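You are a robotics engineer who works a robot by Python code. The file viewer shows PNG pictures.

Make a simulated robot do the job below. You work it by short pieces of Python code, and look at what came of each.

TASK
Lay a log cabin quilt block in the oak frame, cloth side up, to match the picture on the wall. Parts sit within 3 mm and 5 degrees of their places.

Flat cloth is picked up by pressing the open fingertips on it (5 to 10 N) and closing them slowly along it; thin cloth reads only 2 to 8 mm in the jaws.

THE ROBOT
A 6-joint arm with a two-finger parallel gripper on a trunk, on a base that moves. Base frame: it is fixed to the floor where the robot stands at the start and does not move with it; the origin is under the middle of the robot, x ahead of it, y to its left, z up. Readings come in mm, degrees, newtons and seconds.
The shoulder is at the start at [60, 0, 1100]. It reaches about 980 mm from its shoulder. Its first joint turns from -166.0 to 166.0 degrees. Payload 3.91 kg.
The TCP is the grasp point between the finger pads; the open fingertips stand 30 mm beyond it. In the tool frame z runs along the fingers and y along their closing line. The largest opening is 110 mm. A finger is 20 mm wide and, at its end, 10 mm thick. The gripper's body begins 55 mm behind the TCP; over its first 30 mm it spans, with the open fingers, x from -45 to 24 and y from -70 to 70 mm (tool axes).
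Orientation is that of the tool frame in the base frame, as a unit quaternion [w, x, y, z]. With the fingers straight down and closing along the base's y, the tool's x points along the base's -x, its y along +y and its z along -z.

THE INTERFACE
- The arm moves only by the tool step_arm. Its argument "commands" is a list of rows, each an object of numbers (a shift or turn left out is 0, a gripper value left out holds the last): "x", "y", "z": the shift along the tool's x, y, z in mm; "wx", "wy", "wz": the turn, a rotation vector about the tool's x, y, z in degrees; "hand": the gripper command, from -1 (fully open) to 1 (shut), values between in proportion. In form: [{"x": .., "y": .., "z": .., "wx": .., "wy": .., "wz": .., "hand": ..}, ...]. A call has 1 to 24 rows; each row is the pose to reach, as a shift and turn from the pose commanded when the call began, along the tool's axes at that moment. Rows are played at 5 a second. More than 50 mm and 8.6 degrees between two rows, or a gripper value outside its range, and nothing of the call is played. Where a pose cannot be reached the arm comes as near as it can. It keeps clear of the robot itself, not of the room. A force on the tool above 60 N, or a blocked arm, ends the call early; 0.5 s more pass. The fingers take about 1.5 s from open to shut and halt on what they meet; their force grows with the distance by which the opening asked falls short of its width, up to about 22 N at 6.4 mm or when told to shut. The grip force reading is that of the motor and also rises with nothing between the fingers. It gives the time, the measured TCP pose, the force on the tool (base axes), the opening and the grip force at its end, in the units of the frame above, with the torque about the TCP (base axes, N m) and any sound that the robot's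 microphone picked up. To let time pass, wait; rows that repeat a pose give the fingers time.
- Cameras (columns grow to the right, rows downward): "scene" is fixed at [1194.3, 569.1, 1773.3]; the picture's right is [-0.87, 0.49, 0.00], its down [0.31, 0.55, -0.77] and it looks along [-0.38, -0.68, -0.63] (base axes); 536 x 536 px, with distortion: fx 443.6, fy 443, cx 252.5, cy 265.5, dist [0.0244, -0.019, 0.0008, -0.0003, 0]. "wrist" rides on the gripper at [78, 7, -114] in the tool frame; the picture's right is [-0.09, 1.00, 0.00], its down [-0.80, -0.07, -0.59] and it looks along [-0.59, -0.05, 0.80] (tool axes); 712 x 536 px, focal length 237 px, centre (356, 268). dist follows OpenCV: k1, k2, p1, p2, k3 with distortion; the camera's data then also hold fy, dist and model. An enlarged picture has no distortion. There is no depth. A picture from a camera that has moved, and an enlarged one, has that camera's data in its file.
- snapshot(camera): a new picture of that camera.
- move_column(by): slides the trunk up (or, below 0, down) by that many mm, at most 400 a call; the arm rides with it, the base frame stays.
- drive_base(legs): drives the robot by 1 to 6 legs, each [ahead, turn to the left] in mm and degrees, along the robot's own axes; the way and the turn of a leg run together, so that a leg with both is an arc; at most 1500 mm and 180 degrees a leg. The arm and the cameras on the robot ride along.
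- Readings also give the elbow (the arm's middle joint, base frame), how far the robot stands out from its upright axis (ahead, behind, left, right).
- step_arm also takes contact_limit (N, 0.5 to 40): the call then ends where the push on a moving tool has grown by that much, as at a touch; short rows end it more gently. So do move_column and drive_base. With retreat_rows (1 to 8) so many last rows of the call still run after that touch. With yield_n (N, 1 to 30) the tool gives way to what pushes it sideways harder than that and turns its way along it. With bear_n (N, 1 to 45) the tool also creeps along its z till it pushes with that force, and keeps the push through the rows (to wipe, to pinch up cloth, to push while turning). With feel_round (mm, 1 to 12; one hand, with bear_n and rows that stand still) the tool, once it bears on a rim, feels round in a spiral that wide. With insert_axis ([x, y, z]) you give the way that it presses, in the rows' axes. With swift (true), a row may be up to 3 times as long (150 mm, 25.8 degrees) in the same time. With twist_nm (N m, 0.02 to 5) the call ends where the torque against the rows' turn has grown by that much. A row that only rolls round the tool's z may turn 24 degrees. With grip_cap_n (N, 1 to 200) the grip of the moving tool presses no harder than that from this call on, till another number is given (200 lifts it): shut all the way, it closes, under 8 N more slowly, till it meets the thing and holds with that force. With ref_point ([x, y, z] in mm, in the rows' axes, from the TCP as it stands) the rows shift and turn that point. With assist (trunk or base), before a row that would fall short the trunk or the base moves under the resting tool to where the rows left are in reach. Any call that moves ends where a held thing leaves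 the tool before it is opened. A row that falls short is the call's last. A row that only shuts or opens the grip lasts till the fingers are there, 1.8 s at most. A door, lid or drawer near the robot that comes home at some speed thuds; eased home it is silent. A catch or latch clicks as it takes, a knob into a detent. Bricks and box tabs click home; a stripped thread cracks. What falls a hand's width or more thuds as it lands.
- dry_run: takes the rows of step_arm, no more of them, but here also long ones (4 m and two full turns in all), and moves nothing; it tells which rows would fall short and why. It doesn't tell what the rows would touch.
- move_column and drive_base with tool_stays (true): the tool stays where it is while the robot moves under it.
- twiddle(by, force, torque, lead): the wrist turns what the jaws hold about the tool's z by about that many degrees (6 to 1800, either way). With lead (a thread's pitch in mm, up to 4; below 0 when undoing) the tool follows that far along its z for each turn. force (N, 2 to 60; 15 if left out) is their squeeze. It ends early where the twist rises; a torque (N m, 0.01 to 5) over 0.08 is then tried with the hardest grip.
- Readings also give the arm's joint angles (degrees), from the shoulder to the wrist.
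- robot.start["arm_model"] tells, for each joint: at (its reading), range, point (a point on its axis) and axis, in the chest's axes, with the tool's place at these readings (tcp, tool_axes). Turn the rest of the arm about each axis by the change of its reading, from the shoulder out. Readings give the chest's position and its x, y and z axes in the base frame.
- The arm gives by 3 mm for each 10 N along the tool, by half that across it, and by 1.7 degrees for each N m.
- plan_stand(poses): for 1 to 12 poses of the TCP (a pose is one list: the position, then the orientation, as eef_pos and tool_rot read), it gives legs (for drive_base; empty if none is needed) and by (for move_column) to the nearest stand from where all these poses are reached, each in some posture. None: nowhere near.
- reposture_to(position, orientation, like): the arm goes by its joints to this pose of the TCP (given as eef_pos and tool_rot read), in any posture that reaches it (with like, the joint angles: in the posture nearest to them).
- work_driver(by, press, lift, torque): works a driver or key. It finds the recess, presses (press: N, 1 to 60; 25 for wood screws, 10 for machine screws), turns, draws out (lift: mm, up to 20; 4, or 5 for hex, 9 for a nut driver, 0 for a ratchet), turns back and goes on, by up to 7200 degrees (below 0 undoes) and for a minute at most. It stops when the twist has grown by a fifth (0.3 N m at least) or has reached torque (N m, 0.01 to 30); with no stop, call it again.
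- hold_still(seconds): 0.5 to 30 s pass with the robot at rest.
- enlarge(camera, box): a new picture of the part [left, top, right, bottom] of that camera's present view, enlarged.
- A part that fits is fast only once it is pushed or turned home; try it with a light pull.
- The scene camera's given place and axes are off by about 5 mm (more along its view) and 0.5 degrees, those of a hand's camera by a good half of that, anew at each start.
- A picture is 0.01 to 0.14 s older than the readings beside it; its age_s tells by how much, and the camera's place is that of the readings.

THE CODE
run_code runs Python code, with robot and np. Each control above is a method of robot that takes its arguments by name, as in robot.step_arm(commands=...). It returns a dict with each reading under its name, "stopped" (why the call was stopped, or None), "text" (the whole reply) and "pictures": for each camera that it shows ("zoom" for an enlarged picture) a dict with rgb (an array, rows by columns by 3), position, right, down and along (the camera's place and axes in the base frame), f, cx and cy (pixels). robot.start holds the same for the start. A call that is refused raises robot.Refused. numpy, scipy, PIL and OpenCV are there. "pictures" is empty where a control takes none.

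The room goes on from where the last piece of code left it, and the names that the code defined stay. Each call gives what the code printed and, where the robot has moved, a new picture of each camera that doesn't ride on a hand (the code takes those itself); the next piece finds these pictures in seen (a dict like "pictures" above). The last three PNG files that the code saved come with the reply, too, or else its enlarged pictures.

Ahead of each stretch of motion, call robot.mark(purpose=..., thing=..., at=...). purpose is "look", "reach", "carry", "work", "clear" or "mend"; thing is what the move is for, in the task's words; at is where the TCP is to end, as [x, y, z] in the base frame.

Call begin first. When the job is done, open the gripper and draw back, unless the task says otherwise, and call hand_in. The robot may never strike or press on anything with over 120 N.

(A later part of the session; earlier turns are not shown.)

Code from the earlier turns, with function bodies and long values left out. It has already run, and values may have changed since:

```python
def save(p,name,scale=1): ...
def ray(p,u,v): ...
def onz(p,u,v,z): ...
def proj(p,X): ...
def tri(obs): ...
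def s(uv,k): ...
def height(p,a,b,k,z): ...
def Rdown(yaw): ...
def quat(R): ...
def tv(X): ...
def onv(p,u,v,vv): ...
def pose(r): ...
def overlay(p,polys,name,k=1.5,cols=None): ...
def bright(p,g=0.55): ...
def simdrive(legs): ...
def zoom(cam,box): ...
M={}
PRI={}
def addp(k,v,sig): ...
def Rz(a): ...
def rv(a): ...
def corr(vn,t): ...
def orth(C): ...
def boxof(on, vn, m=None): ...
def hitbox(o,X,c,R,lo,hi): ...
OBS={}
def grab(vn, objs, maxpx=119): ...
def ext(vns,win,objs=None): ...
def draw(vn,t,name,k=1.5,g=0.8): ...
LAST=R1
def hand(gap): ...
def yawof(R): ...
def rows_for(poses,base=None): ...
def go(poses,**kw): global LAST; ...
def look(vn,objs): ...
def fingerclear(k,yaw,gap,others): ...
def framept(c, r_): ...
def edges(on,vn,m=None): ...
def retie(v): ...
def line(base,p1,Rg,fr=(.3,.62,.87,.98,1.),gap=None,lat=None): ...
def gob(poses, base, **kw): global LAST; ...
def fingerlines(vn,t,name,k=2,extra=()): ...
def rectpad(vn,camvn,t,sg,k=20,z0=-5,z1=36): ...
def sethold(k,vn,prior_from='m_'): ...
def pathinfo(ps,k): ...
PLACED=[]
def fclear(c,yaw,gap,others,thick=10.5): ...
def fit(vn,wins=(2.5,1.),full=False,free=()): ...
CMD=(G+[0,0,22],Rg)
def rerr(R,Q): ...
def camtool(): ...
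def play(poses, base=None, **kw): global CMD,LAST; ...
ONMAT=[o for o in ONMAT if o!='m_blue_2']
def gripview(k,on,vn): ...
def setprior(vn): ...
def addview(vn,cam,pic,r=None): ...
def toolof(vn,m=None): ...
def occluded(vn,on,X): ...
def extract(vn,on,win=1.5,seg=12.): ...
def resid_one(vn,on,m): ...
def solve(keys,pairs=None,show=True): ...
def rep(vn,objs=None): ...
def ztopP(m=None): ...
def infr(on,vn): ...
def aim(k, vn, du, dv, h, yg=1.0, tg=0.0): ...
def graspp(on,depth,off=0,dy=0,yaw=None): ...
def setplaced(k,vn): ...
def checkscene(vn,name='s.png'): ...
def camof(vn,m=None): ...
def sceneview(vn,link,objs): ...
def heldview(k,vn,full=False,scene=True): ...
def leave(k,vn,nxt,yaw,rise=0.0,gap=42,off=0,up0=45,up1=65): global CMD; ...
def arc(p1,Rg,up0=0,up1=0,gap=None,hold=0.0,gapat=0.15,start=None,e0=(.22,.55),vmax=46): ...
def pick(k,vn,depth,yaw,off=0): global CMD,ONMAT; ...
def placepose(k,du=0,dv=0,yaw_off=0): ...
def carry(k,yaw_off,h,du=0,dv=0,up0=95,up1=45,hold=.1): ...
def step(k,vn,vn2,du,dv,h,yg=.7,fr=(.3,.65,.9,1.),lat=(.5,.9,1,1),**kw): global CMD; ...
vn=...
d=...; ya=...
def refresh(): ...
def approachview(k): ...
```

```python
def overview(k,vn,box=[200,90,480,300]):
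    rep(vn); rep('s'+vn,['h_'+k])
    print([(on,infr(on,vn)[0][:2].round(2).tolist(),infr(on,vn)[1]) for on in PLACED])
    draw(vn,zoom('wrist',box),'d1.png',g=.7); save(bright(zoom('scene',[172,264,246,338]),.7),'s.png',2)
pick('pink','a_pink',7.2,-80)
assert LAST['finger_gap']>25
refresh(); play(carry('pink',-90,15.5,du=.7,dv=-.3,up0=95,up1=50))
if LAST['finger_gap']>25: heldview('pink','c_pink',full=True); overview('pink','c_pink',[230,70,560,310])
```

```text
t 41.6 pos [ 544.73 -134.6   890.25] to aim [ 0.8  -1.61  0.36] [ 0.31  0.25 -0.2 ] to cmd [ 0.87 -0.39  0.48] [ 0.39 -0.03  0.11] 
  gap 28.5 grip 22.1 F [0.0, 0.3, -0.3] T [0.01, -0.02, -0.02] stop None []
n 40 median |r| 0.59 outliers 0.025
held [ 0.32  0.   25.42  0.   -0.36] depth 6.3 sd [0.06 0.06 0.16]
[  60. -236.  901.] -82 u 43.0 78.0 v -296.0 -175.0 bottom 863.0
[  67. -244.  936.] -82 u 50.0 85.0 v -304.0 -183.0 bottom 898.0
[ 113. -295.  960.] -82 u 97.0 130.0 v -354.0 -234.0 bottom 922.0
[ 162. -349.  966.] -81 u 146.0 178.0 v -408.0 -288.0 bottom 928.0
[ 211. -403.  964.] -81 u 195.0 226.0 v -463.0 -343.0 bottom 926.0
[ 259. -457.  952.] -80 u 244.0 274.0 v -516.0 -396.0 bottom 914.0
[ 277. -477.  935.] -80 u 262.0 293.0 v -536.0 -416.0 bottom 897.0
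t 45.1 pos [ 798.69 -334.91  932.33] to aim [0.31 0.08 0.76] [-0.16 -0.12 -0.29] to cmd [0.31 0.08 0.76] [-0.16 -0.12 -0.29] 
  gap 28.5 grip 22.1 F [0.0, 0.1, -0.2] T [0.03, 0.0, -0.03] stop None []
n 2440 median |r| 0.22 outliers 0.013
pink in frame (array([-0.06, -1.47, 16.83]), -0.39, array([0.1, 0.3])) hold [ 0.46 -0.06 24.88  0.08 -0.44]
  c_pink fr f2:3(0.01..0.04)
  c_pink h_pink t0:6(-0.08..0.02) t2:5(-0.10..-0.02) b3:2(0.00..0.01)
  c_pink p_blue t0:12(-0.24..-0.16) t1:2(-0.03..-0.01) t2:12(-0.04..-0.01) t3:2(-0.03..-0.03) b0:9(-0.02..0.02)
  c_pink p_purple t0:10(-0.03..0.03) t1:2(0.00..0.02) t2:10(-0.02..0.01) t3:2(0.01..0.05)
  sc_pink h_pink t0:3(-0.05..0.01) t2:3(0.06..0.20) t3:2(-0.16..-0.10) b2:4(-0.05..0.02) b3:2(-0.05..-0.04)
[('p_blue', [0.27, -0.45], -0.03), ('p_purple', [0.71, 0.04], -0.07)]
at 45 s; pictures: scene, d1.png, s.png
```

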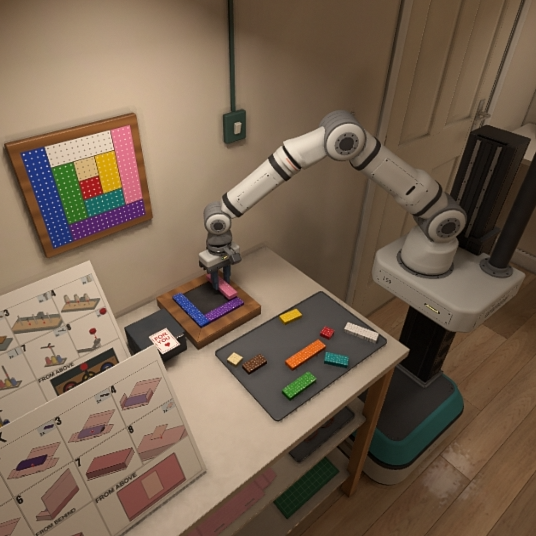

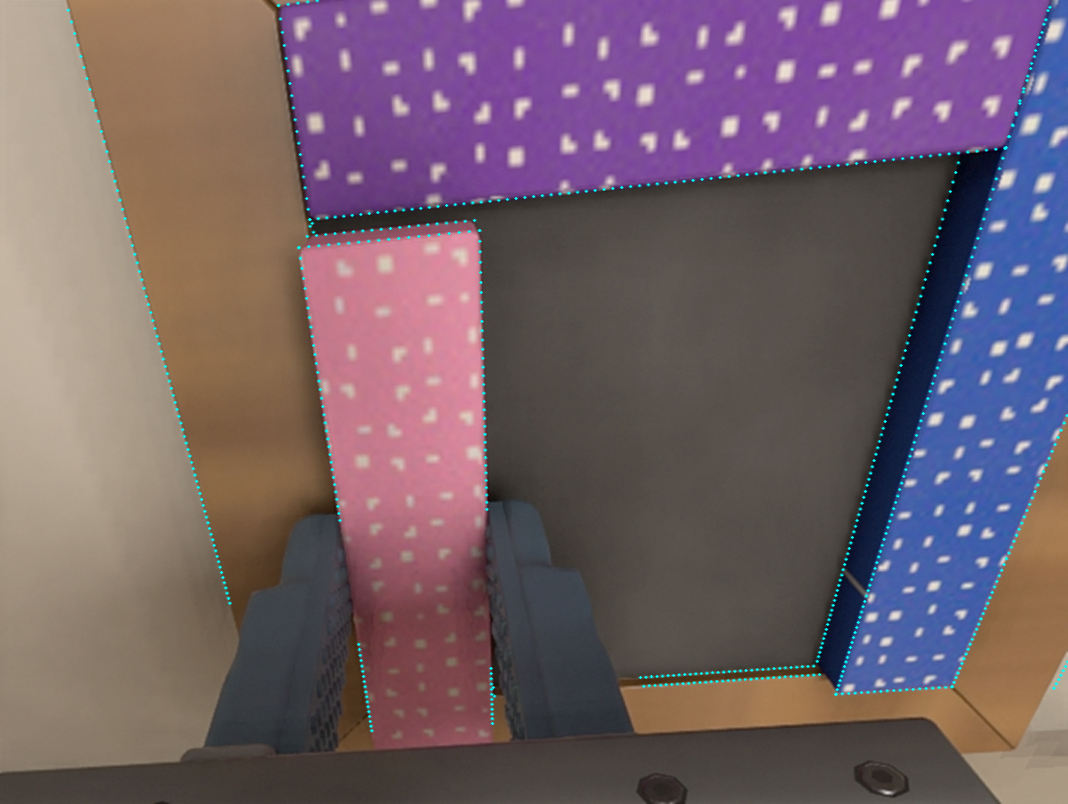

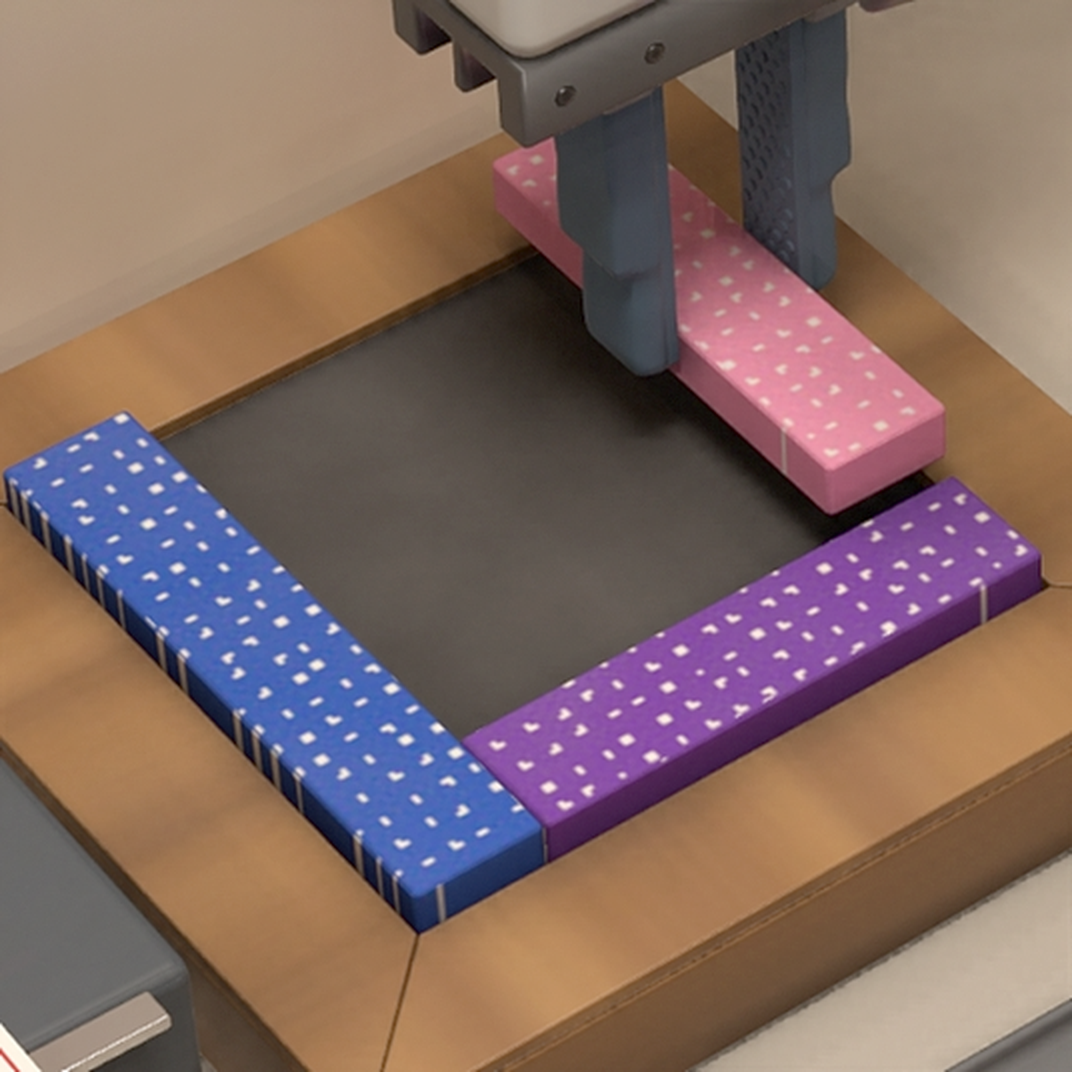

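```python
d,ya,tl=step('pink','c_pink','d_pink',0.0,-0.1,5.8,fr=(.25,.55,.8,.95,1.),lat=(.4,.75,1,1,1))
overview('pink','d_pink',[280,70,440,190])
```

```text
t 46.4 pos [ 798.27 -334.08  920.73] to aim [ 0.56  0.79 -0.44] [ 0.07 -0.07  0.19] to cmd [ 0.06 -0.49  0.19] [-0.17 -0.01 -0.11] 
  gap 28.5 grip 21.3 F [-0.4, -0.8, -0.1] T [-0.04, 0.02, -0.01] stop None []
n 322 median |r| 0.2 outliers 0.0
pink in frame (array([-0.17,  0.42,  5.75]), 0.12, array([0.1, 0.3])) hold [ 0.46 -0.05 24.88  0.07 -0.44]
  d_pink fr f2:3(0.03..0.04)
  d_pink h_pink t0:6(-0.08..0.01) t2:5(-0.13..-0.02)
  d_pink p_blue t0:11(-0.25..-0.16) t2:11(-0.05..0.00) t3:2(-0.01..-0.01) b0:9(-0.00..0.03)
  d_pink p_purple t0:7(-0.03..0.02) t1:2(0.01..0.03) t2:10(-0.01..0.01) t3:2(0.03..0.04)
  sd_pink h_pink t0:3(0.01..0.05) t2:4(-0.16..0.15) t3:2(-0.25..-0.16) b2:4(-0.31..-0.03)
[('p_blue', [0.27, -0.45], -0.03), ('p_purple', [0.72, 0.03], -0.07)]
at 46 s; pictures: scene, d1.png, s.png
```

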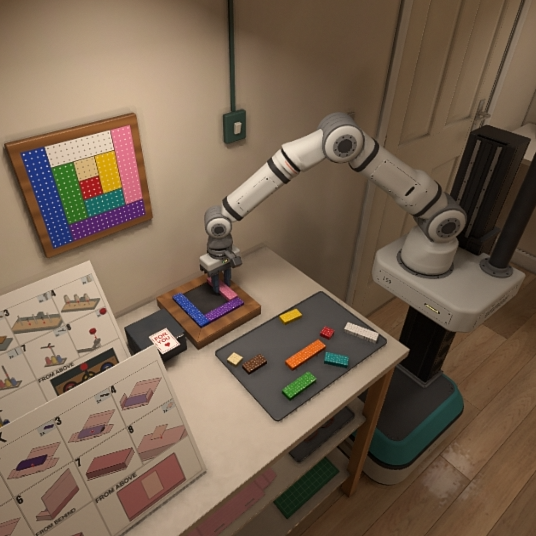

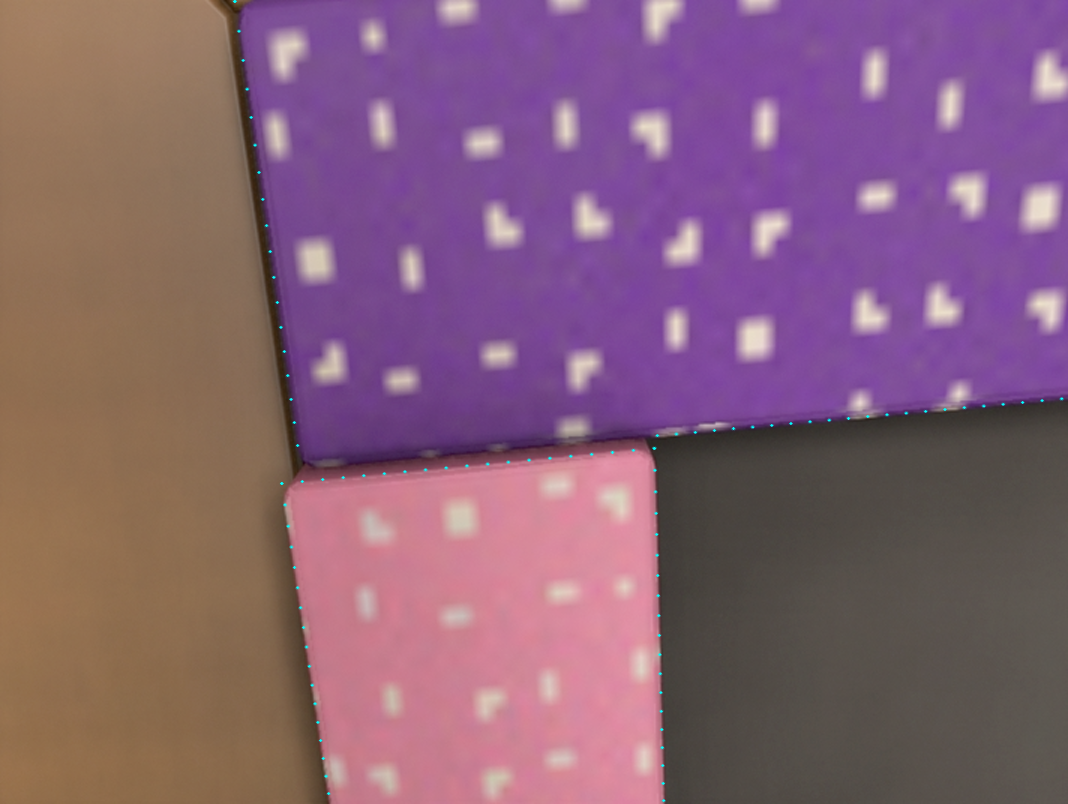

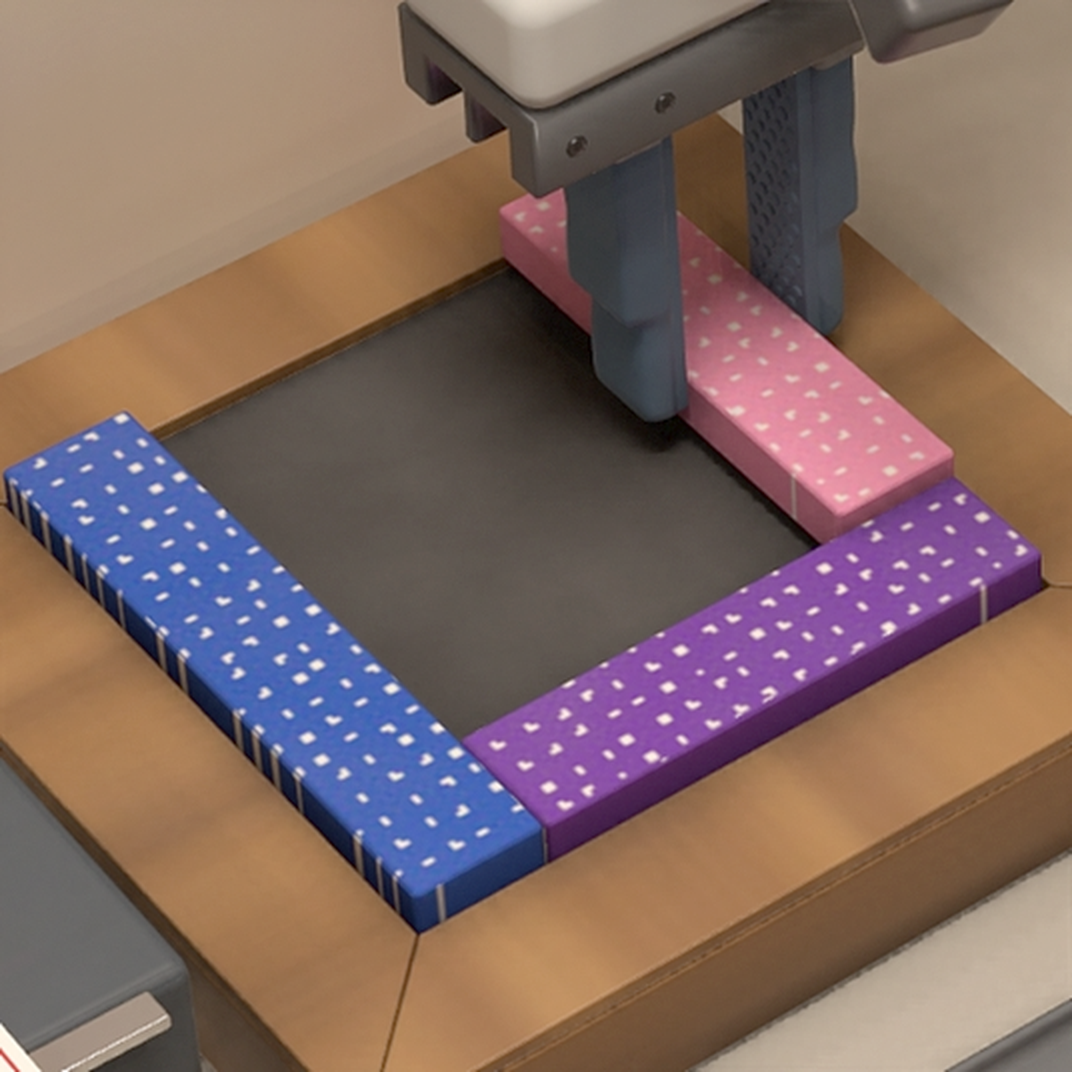

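```python
d,ya,tl=step('pink','d_pink','e_pink',-0.4,0.42,-0.8,yg=0,fr=(.2,.4,.58,.74,.88,1.),lat=(0,0,.4,.8,1,1),contact_limit=3)
overview('pink','e_pink',[280,70,440,190])
```

```text
t 47.9 pos [ 798.62 -333.51  915.26] to aim [1.39 0.93 0.69] [ 0.21 -0.23 -0.11] to cmd [1.39 0.93 0.69] [ 0.21 -0.23 -0.11] 
  gap 28.5 grip 22.4 F [1.1, 0.3, 0.8] T [0.11, 0.03, 0.0] stop None []
n 446 median |r| 0.19 outliers 0.0
pink in frame (array([-0.65,  0.41,  0.26]), 0.06, array([0.04, 0.17])) hold [ 0.47 -0.05 24.82  0.07 -0.47]
  e_pink h_pink t0:6(-0.09..0.02) t2:5(-0.11..-0.01)
  e_pink p_blue t0:11(-0.26..-0.17) t2:11(-0.03..0.01) t3:2(-0.04..-0.03) b0:8(-0.03..0.04)
  e_pink p_purple t0:7(-0.01..0.01) t1:2(-0.01..0.01) t2:10(-0.00..0.01) t3:2(0.00..0.03)
  se_pink h_pink t0:3(0.01..0.04) t2:4(-0.10..0.20) t3:2(-0.02..0.12) b2:4(-0.15..0.10)
[('p_blue', [0.27, -0.44], -0.03), ('p_purple', [0.72, 0.03], -0.07)]
at 48 s; pictures: scene, d1.png, s.png
```

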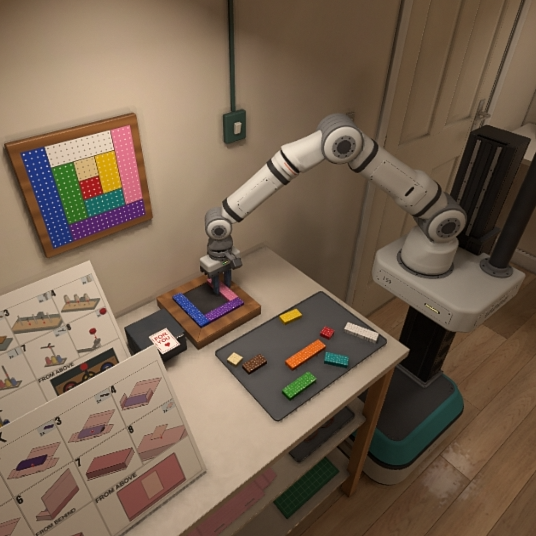

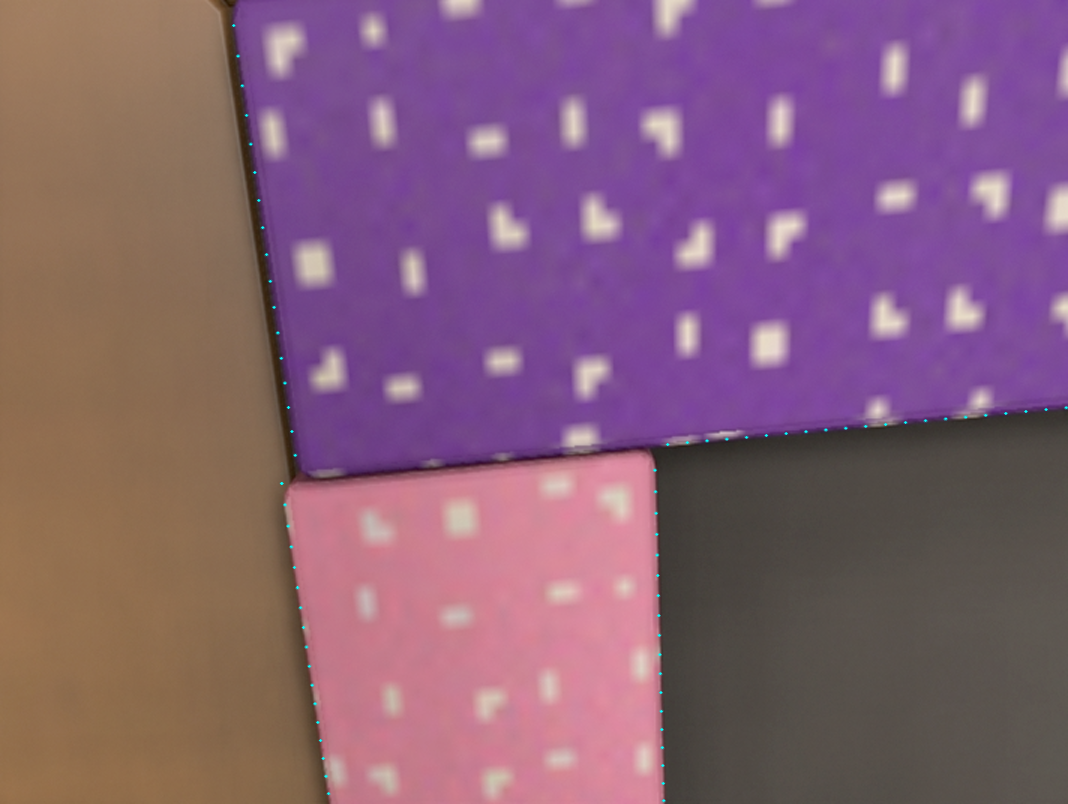

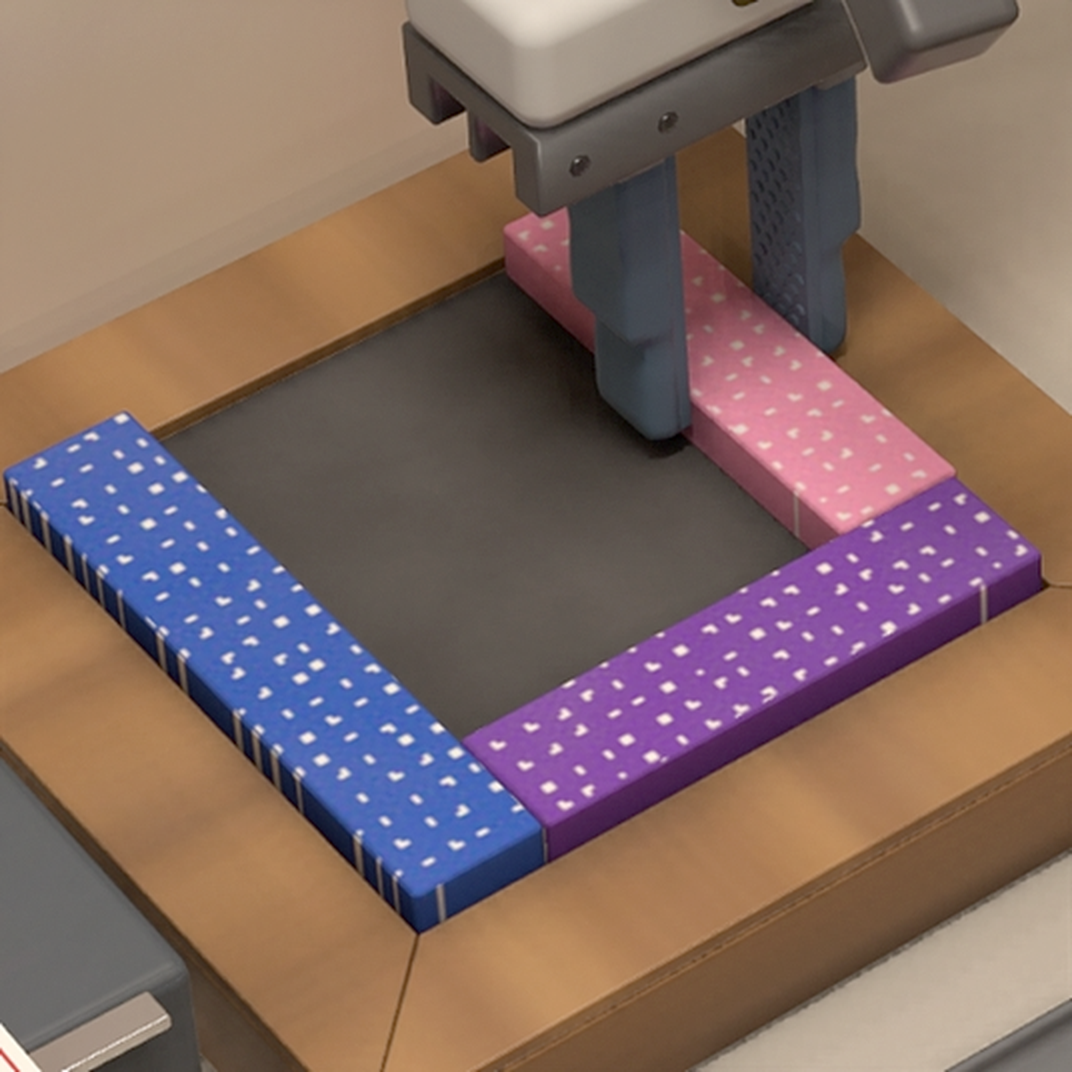

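```python
refresh(); leave('pink','e_pink','white',-60,up0=70,up1=65)
checkscene('k3'); approachview('white')
```

```text
t 48.4 pos [ 797.82 -333.14  913.43] to aim [ 0.86  1.45 -2.14] [ 0.12 -0.06 -0.06] to cmd [ 0.86  1.45 -2.14] [ 0.12 -0.06 -0.06] 
  gap 35.7 grip 0.0 F [-1.0, 0.4, 0.2] T [-0.03, 0.0, -0.04] stop None []
tip z [893, 913, 925, 929, 930, 930, 928, 925, 920, 912, 901, 889, 879, 875]
t 51.6 pos [526.15 -14.68 903.55] to aim [ 0.81  1.86 -3.23] [-0.32 -0.27  0.14] to cmd [ 0.81  1.86 -3.23] [-0.32 -0.27  0.14] 
  gap 41.6 grip 0.1 F [-0.1, 0.4, 0.4] T [0.0, -0.01, -0.01] stop None []
p_blue [ 0.27 -0.51] -0.06
p_purple [0.61 0.04] 0.08
p_pink [-0.64  0.36] 0.17
  k3 p_pink t0:10(0.01..0.04) t1:2(0.01..0.01) t2:10(-0.09..0.06) t3:2(0.07..0.12) b2:9(0.07..0.13)
n 146 median |r| 0.43 outliers 0.027
white [525.34 -16.53 122.56] tool-cmd [-0.67  1.18 -1.67] [-0.36 -0.15  0.06]
  a_white m_white t0:7(-0.09..0.86) t1:2(-0.02..-0.02) t2:7(-0.14..0.05) b3:2(-0.27..-0.26)
at 52 s; pictures: scene, s.png, d1.png
```

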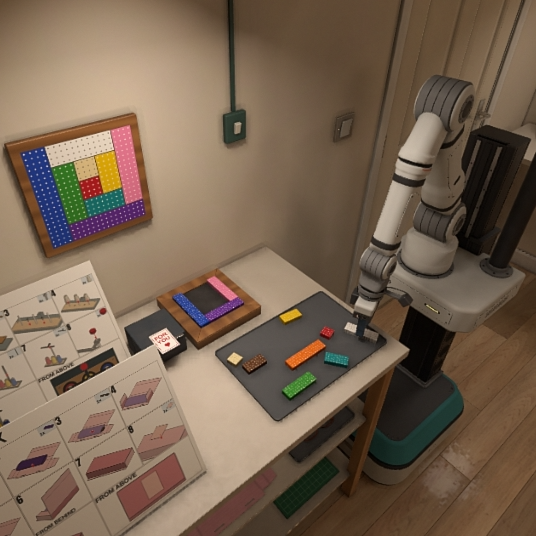

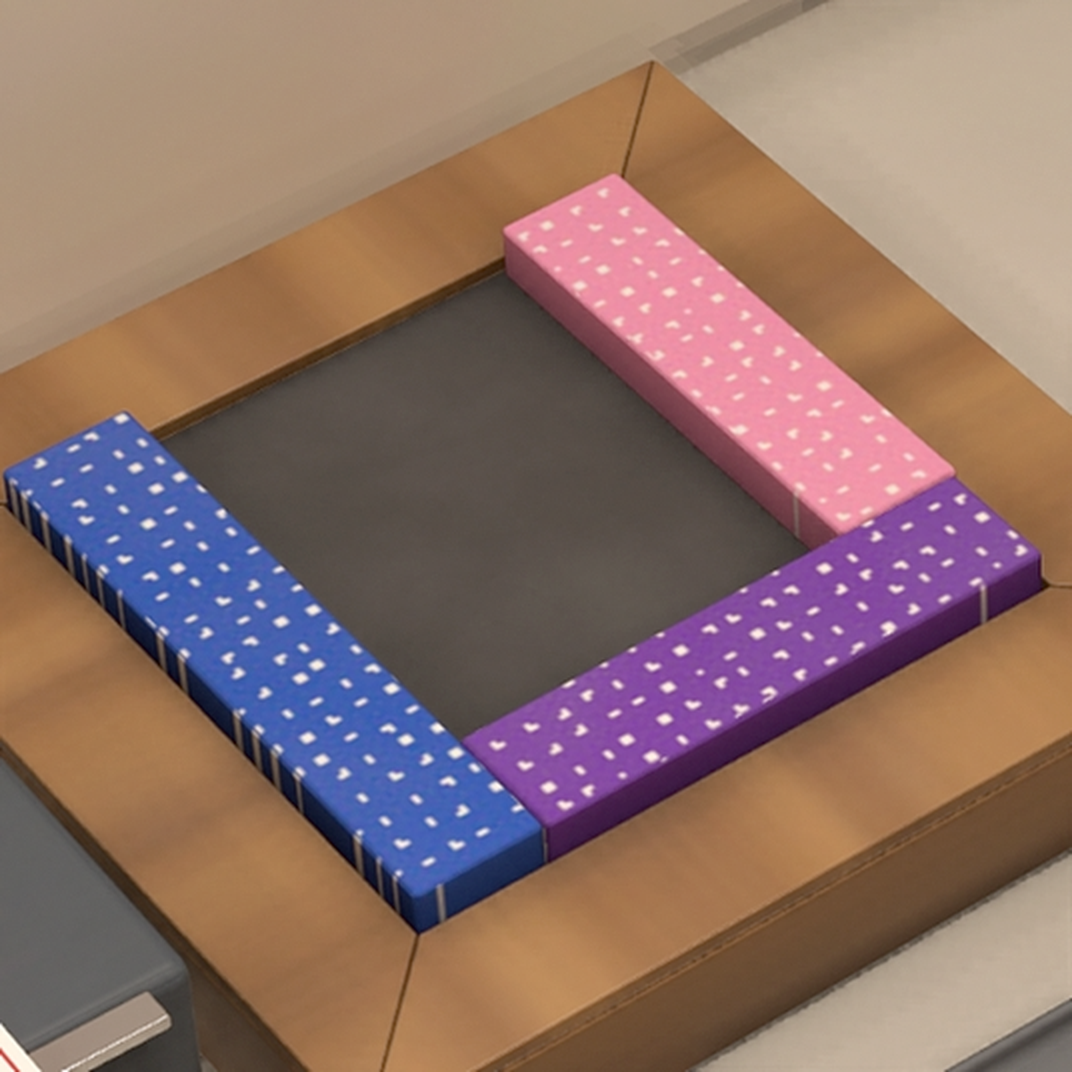

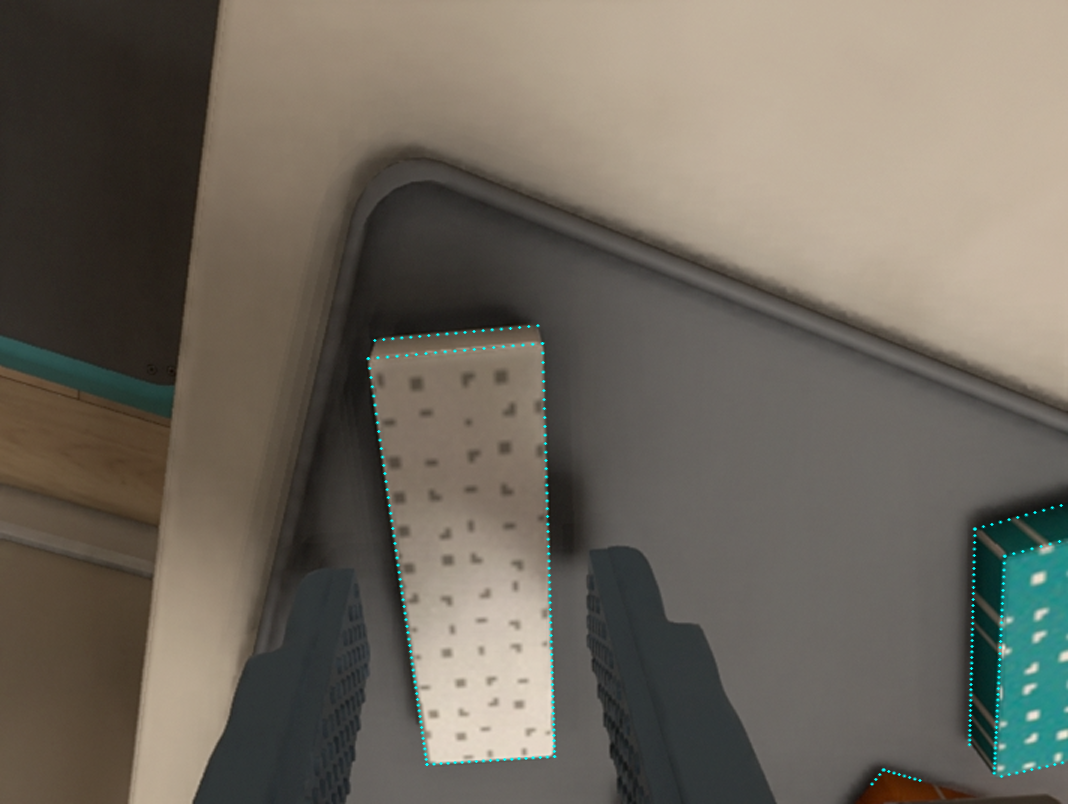

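```python
pick('white','a_white',7.4,-60)
assert LAST['finger_gap']>25
refresh(); play(carry('white',0,15.5,du=-.2,dv=.7,up0=100,up1=55))
if LAST['finger_gap']>25: heldview('white','c_white',full=True); overview('white','c_white',[230,70,560,310])
```

```text
t 53.5 pos [526.46 -17.36 889.47] to aim [ 1.12 -0.83 -0.15] [ 0.44 -0.17  0.14] to cmd [ 0.49  0.26 -1.81] [ 0.08 -0.33  0.2 ] 
  gap 28.5 grip 21.6 F [-0.2, -1.2, 0.6] T [0.03, -0.02, -0.01] stop None []
n 42 median |r| 0.46 outliers 0.071
held [ 0.57  0.   24.52  0.   -0.33] depth 7.2 sd [0.21 0.14 0.31]
[  63. -118.  900.] -57 u 31.0 94.0 v -165.0 -70.0 bottom 863.0
[  70. -128.  935.] -56 u 37.0 102.0 v -175.0 -80.0 bottom 898.0
[ 110. -187.  957.] -46 u 72.0 147.0 v -232.0 -141.0 bottom 920.0
[ 152. -249.  966.] -35 u 109.0 194.0 v -291.0 -206.0 bottom 929.0
[ 195. -311.  969.] -25 u 148.0 239.0 v -349.0 -273.0 bottom 932.0
[ 237. -373.  968.] -15 u 189.0 283.0 v -405.0 -341.0 bottom 931.0
[ 279. -435.  963.] -4 u 231.0 326.0 v -460.0 -409.0 bottom 926.0
[ 321. -496.  950.] 6 u 274.0 366.0 v -514.0 -478.0 bottom 913.0
[ 337. -520.  934.] 10 u 291.0 382.0 v -535.0 -505.0 bottom 897.0
t 57.6 pos [ 866.63 -368.54  929.03] to aim [ 1.83 -1.13 -1.48] [-0.07 -0.15 -0.12] to cmd [ 1.83 -1.13 -1.48] [-0.07 -0.15 -0.12] 
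  gap 28.5 grip 22.1 F [0.1, 1.0, -0.3] T [0.0, 0.01, -0.02] stop None []
n 2842 median |r| 0.22 outliers 0.014
white in frame (array([-0.49, -0.96, 15.42]), -0.22, array([-0.14,  0.12])) hold [ 0.81  0.01 24.42  0.06 -0.32]
  c_white fr i1:1(-0.25..-0.25)
  c_white h_white t0:2(-0.08..-0.04) t1:2(-0.02..0.00) t2:2(-0.06..-0.04) b3:2(-0.02..-0.02)
  c_white p_blue t0:6(-0.27..-0.18) t3:1(-0.03..-0.03) b0:3(0.02..0.04)
  c_white p_purple t0:10(-0.24..0.51) t1:2(-0.01..0.01) t2:10(-0.05..0.00) b0:7(-0.06..0.03) b3:1(0.43..0.43)
  c_white p_pink t1:2(-0.00..0.06) t2:10(-0.04..0.01) t3:2(0.02..0.03)
  sc_white h_white t0:2(-0.14..-0.02) t1:2(-0.01..-0.01) t2:3(-0.22..-0.08) t3:2(-0.05..0.04) b1:2(-0.10..-0.01) b2:3(-0.06..-0.03)
[('p_blue', [0.25, -0.44], 0.0), ('p_purple', [0.76, -0.01], 0.02), ('p_pink', [-0.55, 0.39], 0.13)]
at 58 s; pictures: scene, d1.png, s.png
```

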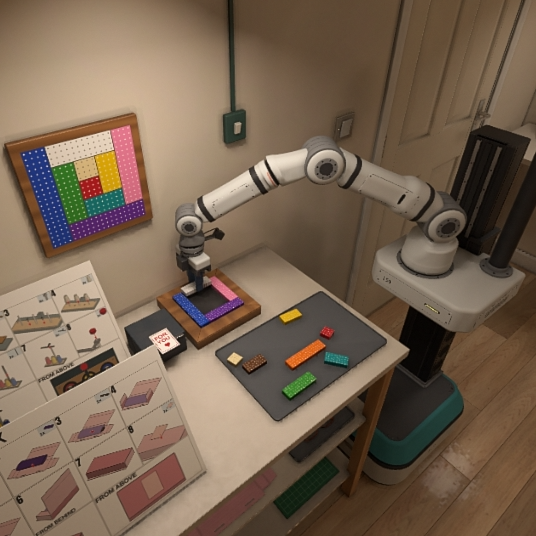

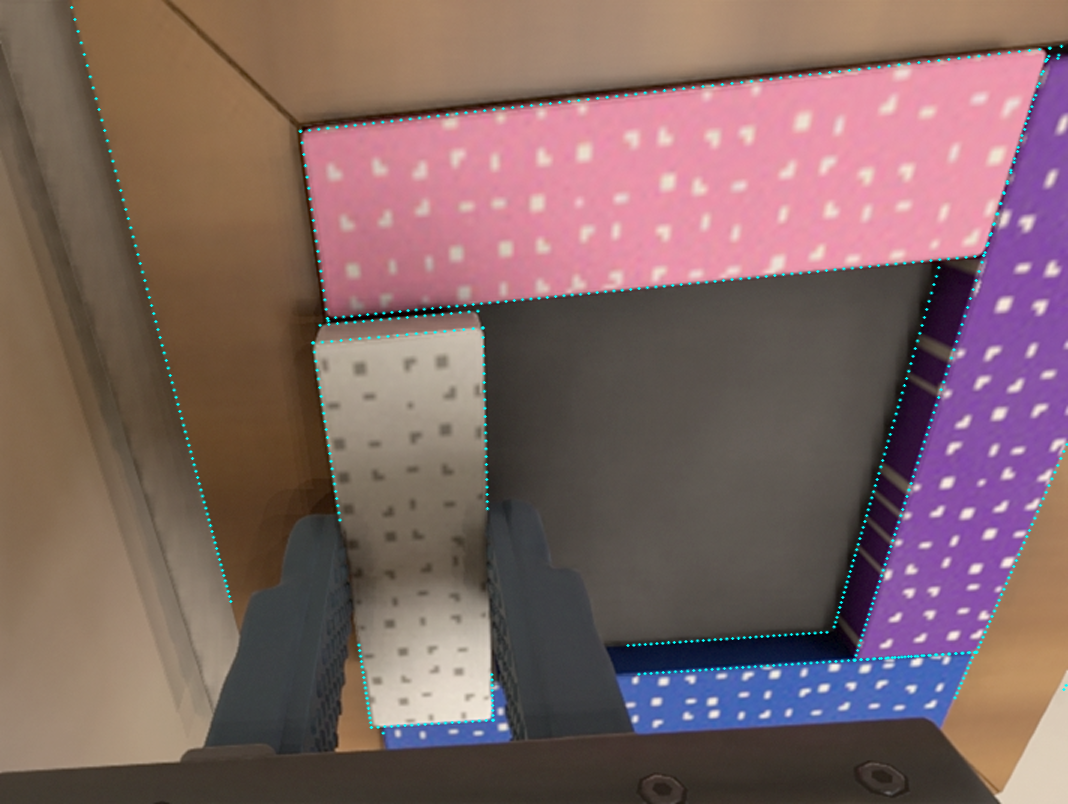

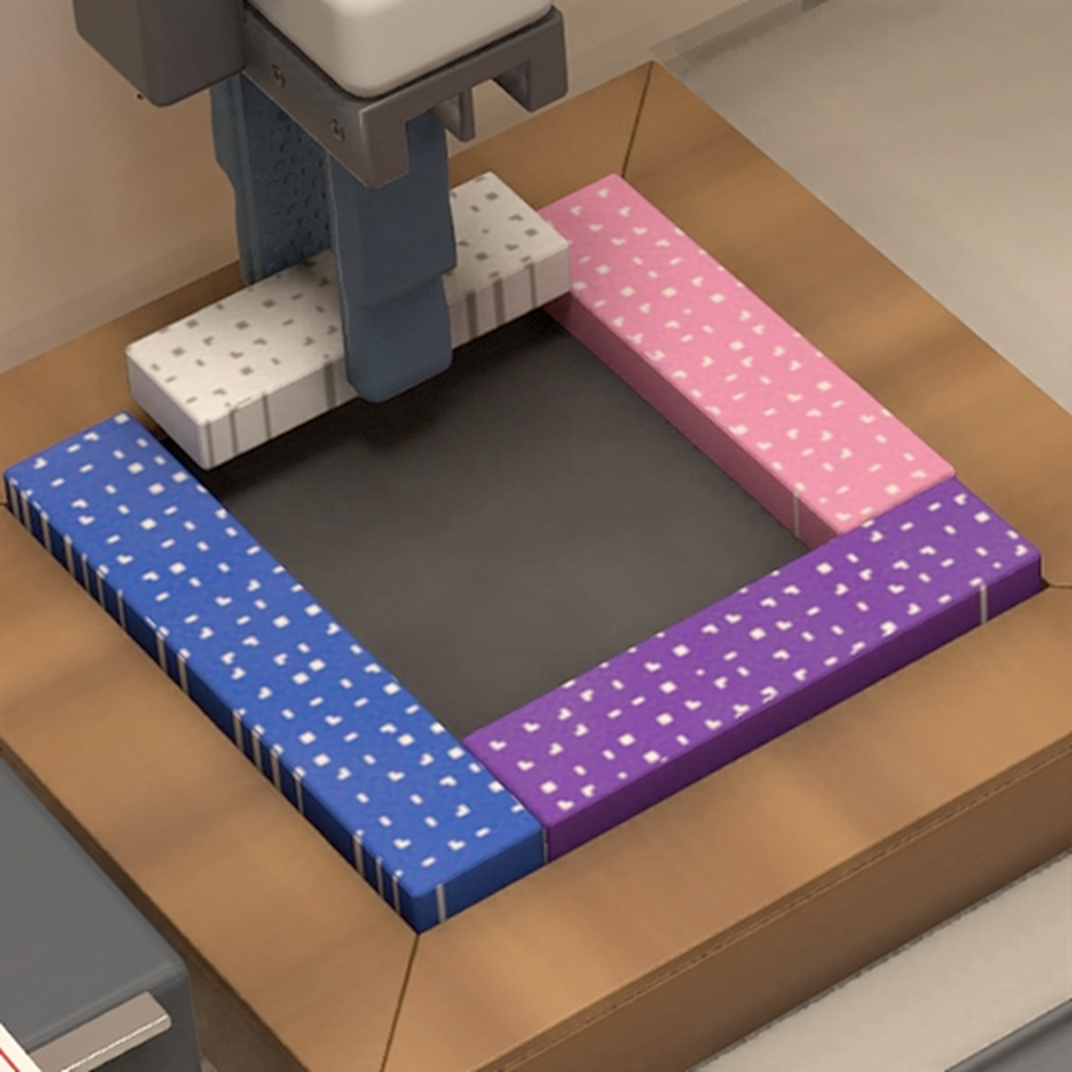

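```python
d,ya,tl=step('white','c_white','d_white',-0.2,-0.15,5.8,fr=(.2,.45,.75,.93,1.),lat=(.6,1,1,1,1),contact_limit=4)
if not LAST['stopped'] and d[1]-abs(ya)*.8>-.4:
    d,ya,tl=step('white','d_white','e_white',float(np.clip(d[0],-.5,.3)),-0.35,-0.5,yg=0,fr=(.2,.4,.58,.74,.88,1.),lat=(0,0,.4,.8,1,1),contact_limit=3); vn='e_white'
else: vn='d_white'
overview('white',vn,[280,130,480,300])
```

```text
t 58.9 pos [ 866.3  -368.08  921.41] to aim [1.23 0.05 0.88] [ 0.04  0.03 -0.17] to cmd [ 1.4  -1.53  0.53] [-0.05 -0.13 -0.33] 
  gap 28.5 grip 21.5 F [-0.1, -0.8, -0.2] T [-0.03, -0.05, 0.0] stop None []
n 347 median |r| 0.22 outliers 0.003
white in frame (array([-0.34, -0.16,  6.09]), -0.18, array([-0.13,  0.18])) hold [ 0.81  0.02 24.4   0.04 -0.32]
t 60.3 pos [ 865.41 -367.56  913.61] to aim [ 0.43  0.77 -0.6 ] [ 0.05  0.04 -0.02] to cmd [ 0.43  0.77 -0.6 ] [ 0.05  0.04 -0.02] 
  gap 28.5 grip 22.2 F [-0.1, -1.6, 2.3] T [-0.05, 0.09, 0.02] stop None []
n 499 median |r| 0.26 outliers 0.002
white in frame (array([-0.54, -0.55,  0.35]), -0.21, array([-0.1 ,  0.19])) hold [ 0.8  -0.02 24.39  0.1  -0.31]
  e_white fr i1:1(-0.24..-0.24)
  e_white h_white t0:3(-0.10..-0.05) t1:2(-0.06..-0.03) t2:3(-0.05..-0.00)
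  e_white p_blue t0:6(-0.31..-0.18) b0:3(0.02..0.05)
  e_white p_purple t0:10(-0.20..-0.12) t1:2(-0.02..-0.01) t2:10(-0.03..0.00) b0:6(-0.00..0.04)
  e_white p_pink t1:2(0.01..0.05) t2:10(-0.05..0.02) t3:2(0.01..0.01)
  se_white h_white t0:2(-0.05..0.07) t1:2(0.22..0.28) t2:3(-0.23..-0.11) t3:2(0.06..0.06) b2:2(0.02..0.06)
[('p_blue', [0.27, -0.47], 0.03), ('p_purple', [0.74, -0.01], 0.04), ('p_pink', [-0.56, 0.39], 0.07)]
at 60 s; pictures: scene, d1.png, s.png
```

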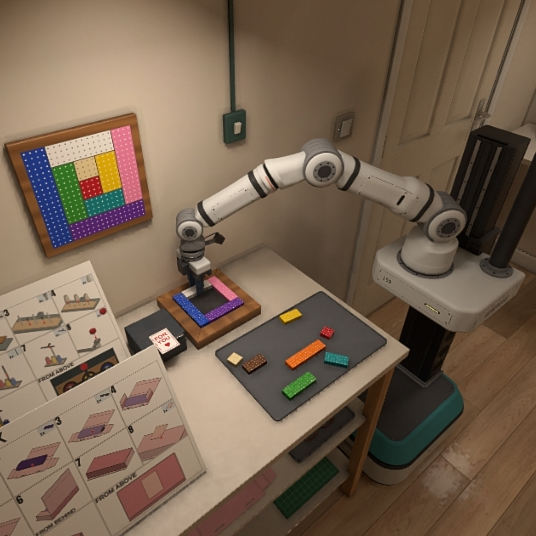

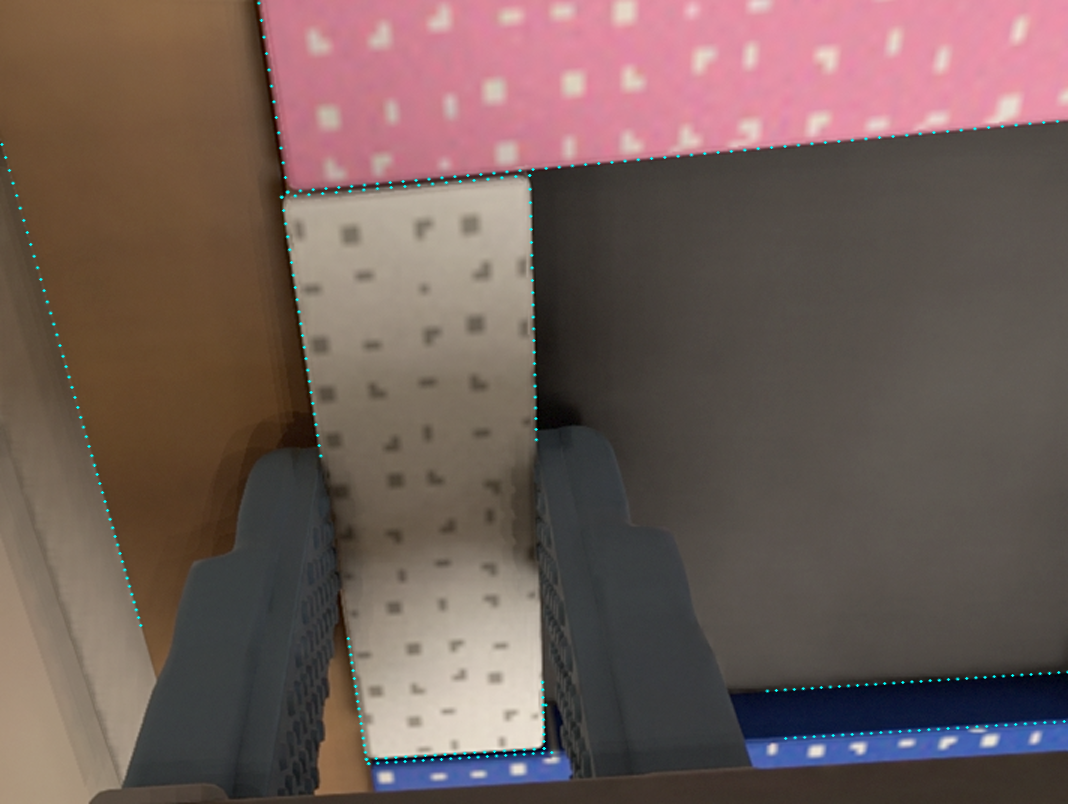

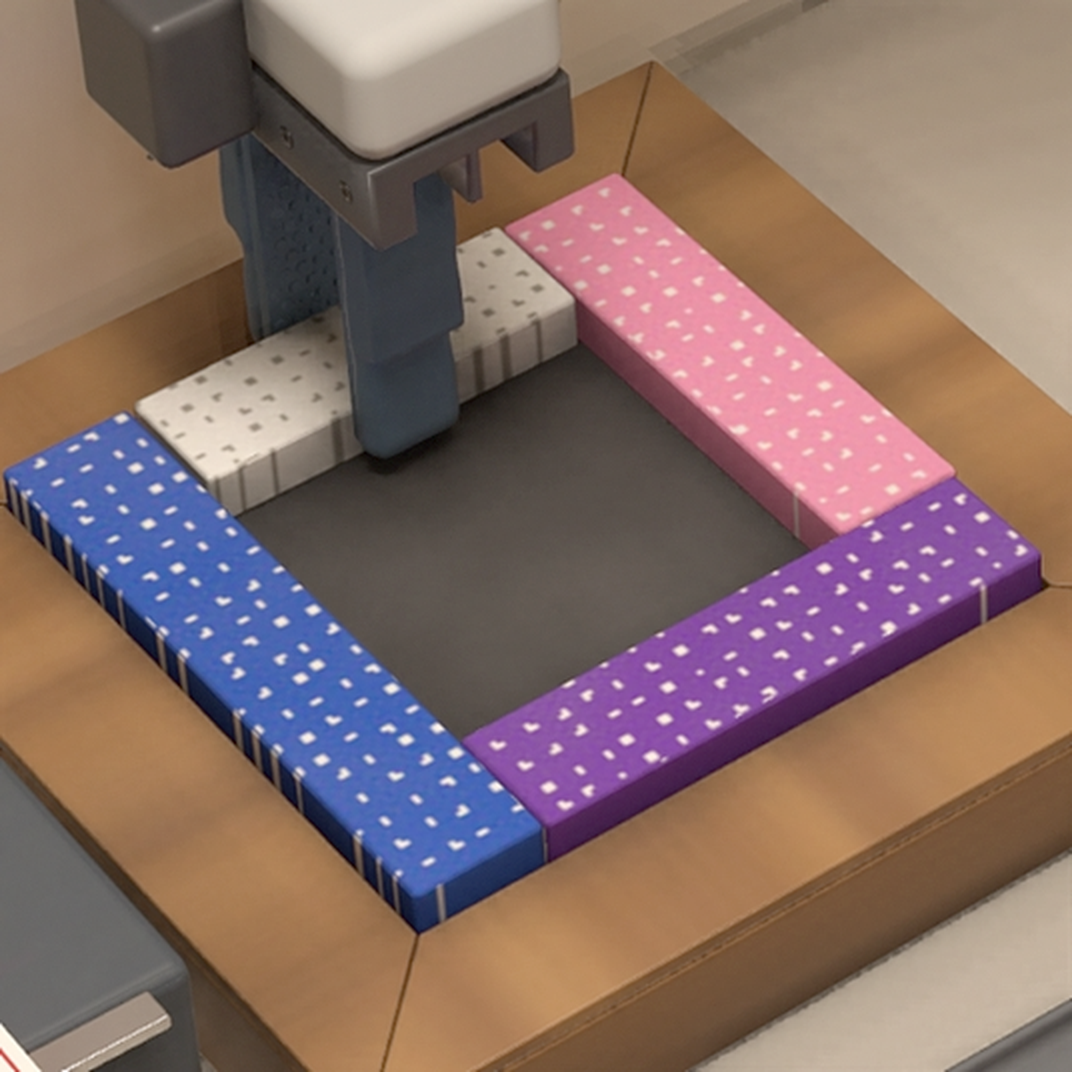

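```python
refresh(); leave('white','e_white','green',10,rise=0.0,up0=70,up1=65)
checkscene('k4'); approachview('green')
```

```text
t 60.9 pos [ 866.   -367.35  913.31] to aim [ 1.2   1.18 -1.75] [0.02 0.17 0.01] to cmd [ 1.2   1.18 -1.75] [0.02 0.17 0.01] 
  gap 35.5 grip 0.1 F [0.5, 0.0, 0.1] T [-0.02, 0.02, 0.01] stop None []
tip z [893, 913, 924, 929, 930, 930, 928, 925, 919, 912, 901, 889, 879, 875]
t 64.2 pos [771.08  49.13 906.67] to aim [-1.5   1.1   0.06] [0.16 0.33 0.27] to cmd [-1.5   1.1   0.06] [0.16 0.33 0.27] 
  gap 41.6 grip 0.0 F [-0.2, 0.9, 0.4] T [-0.03, 0.01, -0.05] stop None []
p_blue [ 0.24 -0.54] -0.03
p_purple [ 0.59 -0.02] 0.09
p_pink [-0.77  0.34] 0.06
p_white [-0.57 -0.33] -0.09
  k4 p_white t0:7(-0.04..0.10) t1:2(0.23..0.30) t2:7(-0.16..-0.04) t3:2(0.02..0.04) b2:6(0.03..0.14)
n 244 median |r| 0.44 outliers 0.111
green [ 772.58   48.03 -169.99] tool-cmd [-1.24  0.48  0.57] [0.2  0.36 0.37]
  a_green m_green t0:7(-0.03..0.04) t1:2(-0.02..-0.00) t2:7(-0.07..0.70) b3:2(0.00..0.03)
at 64 s; pictures: scene, s.png, d1.png
```

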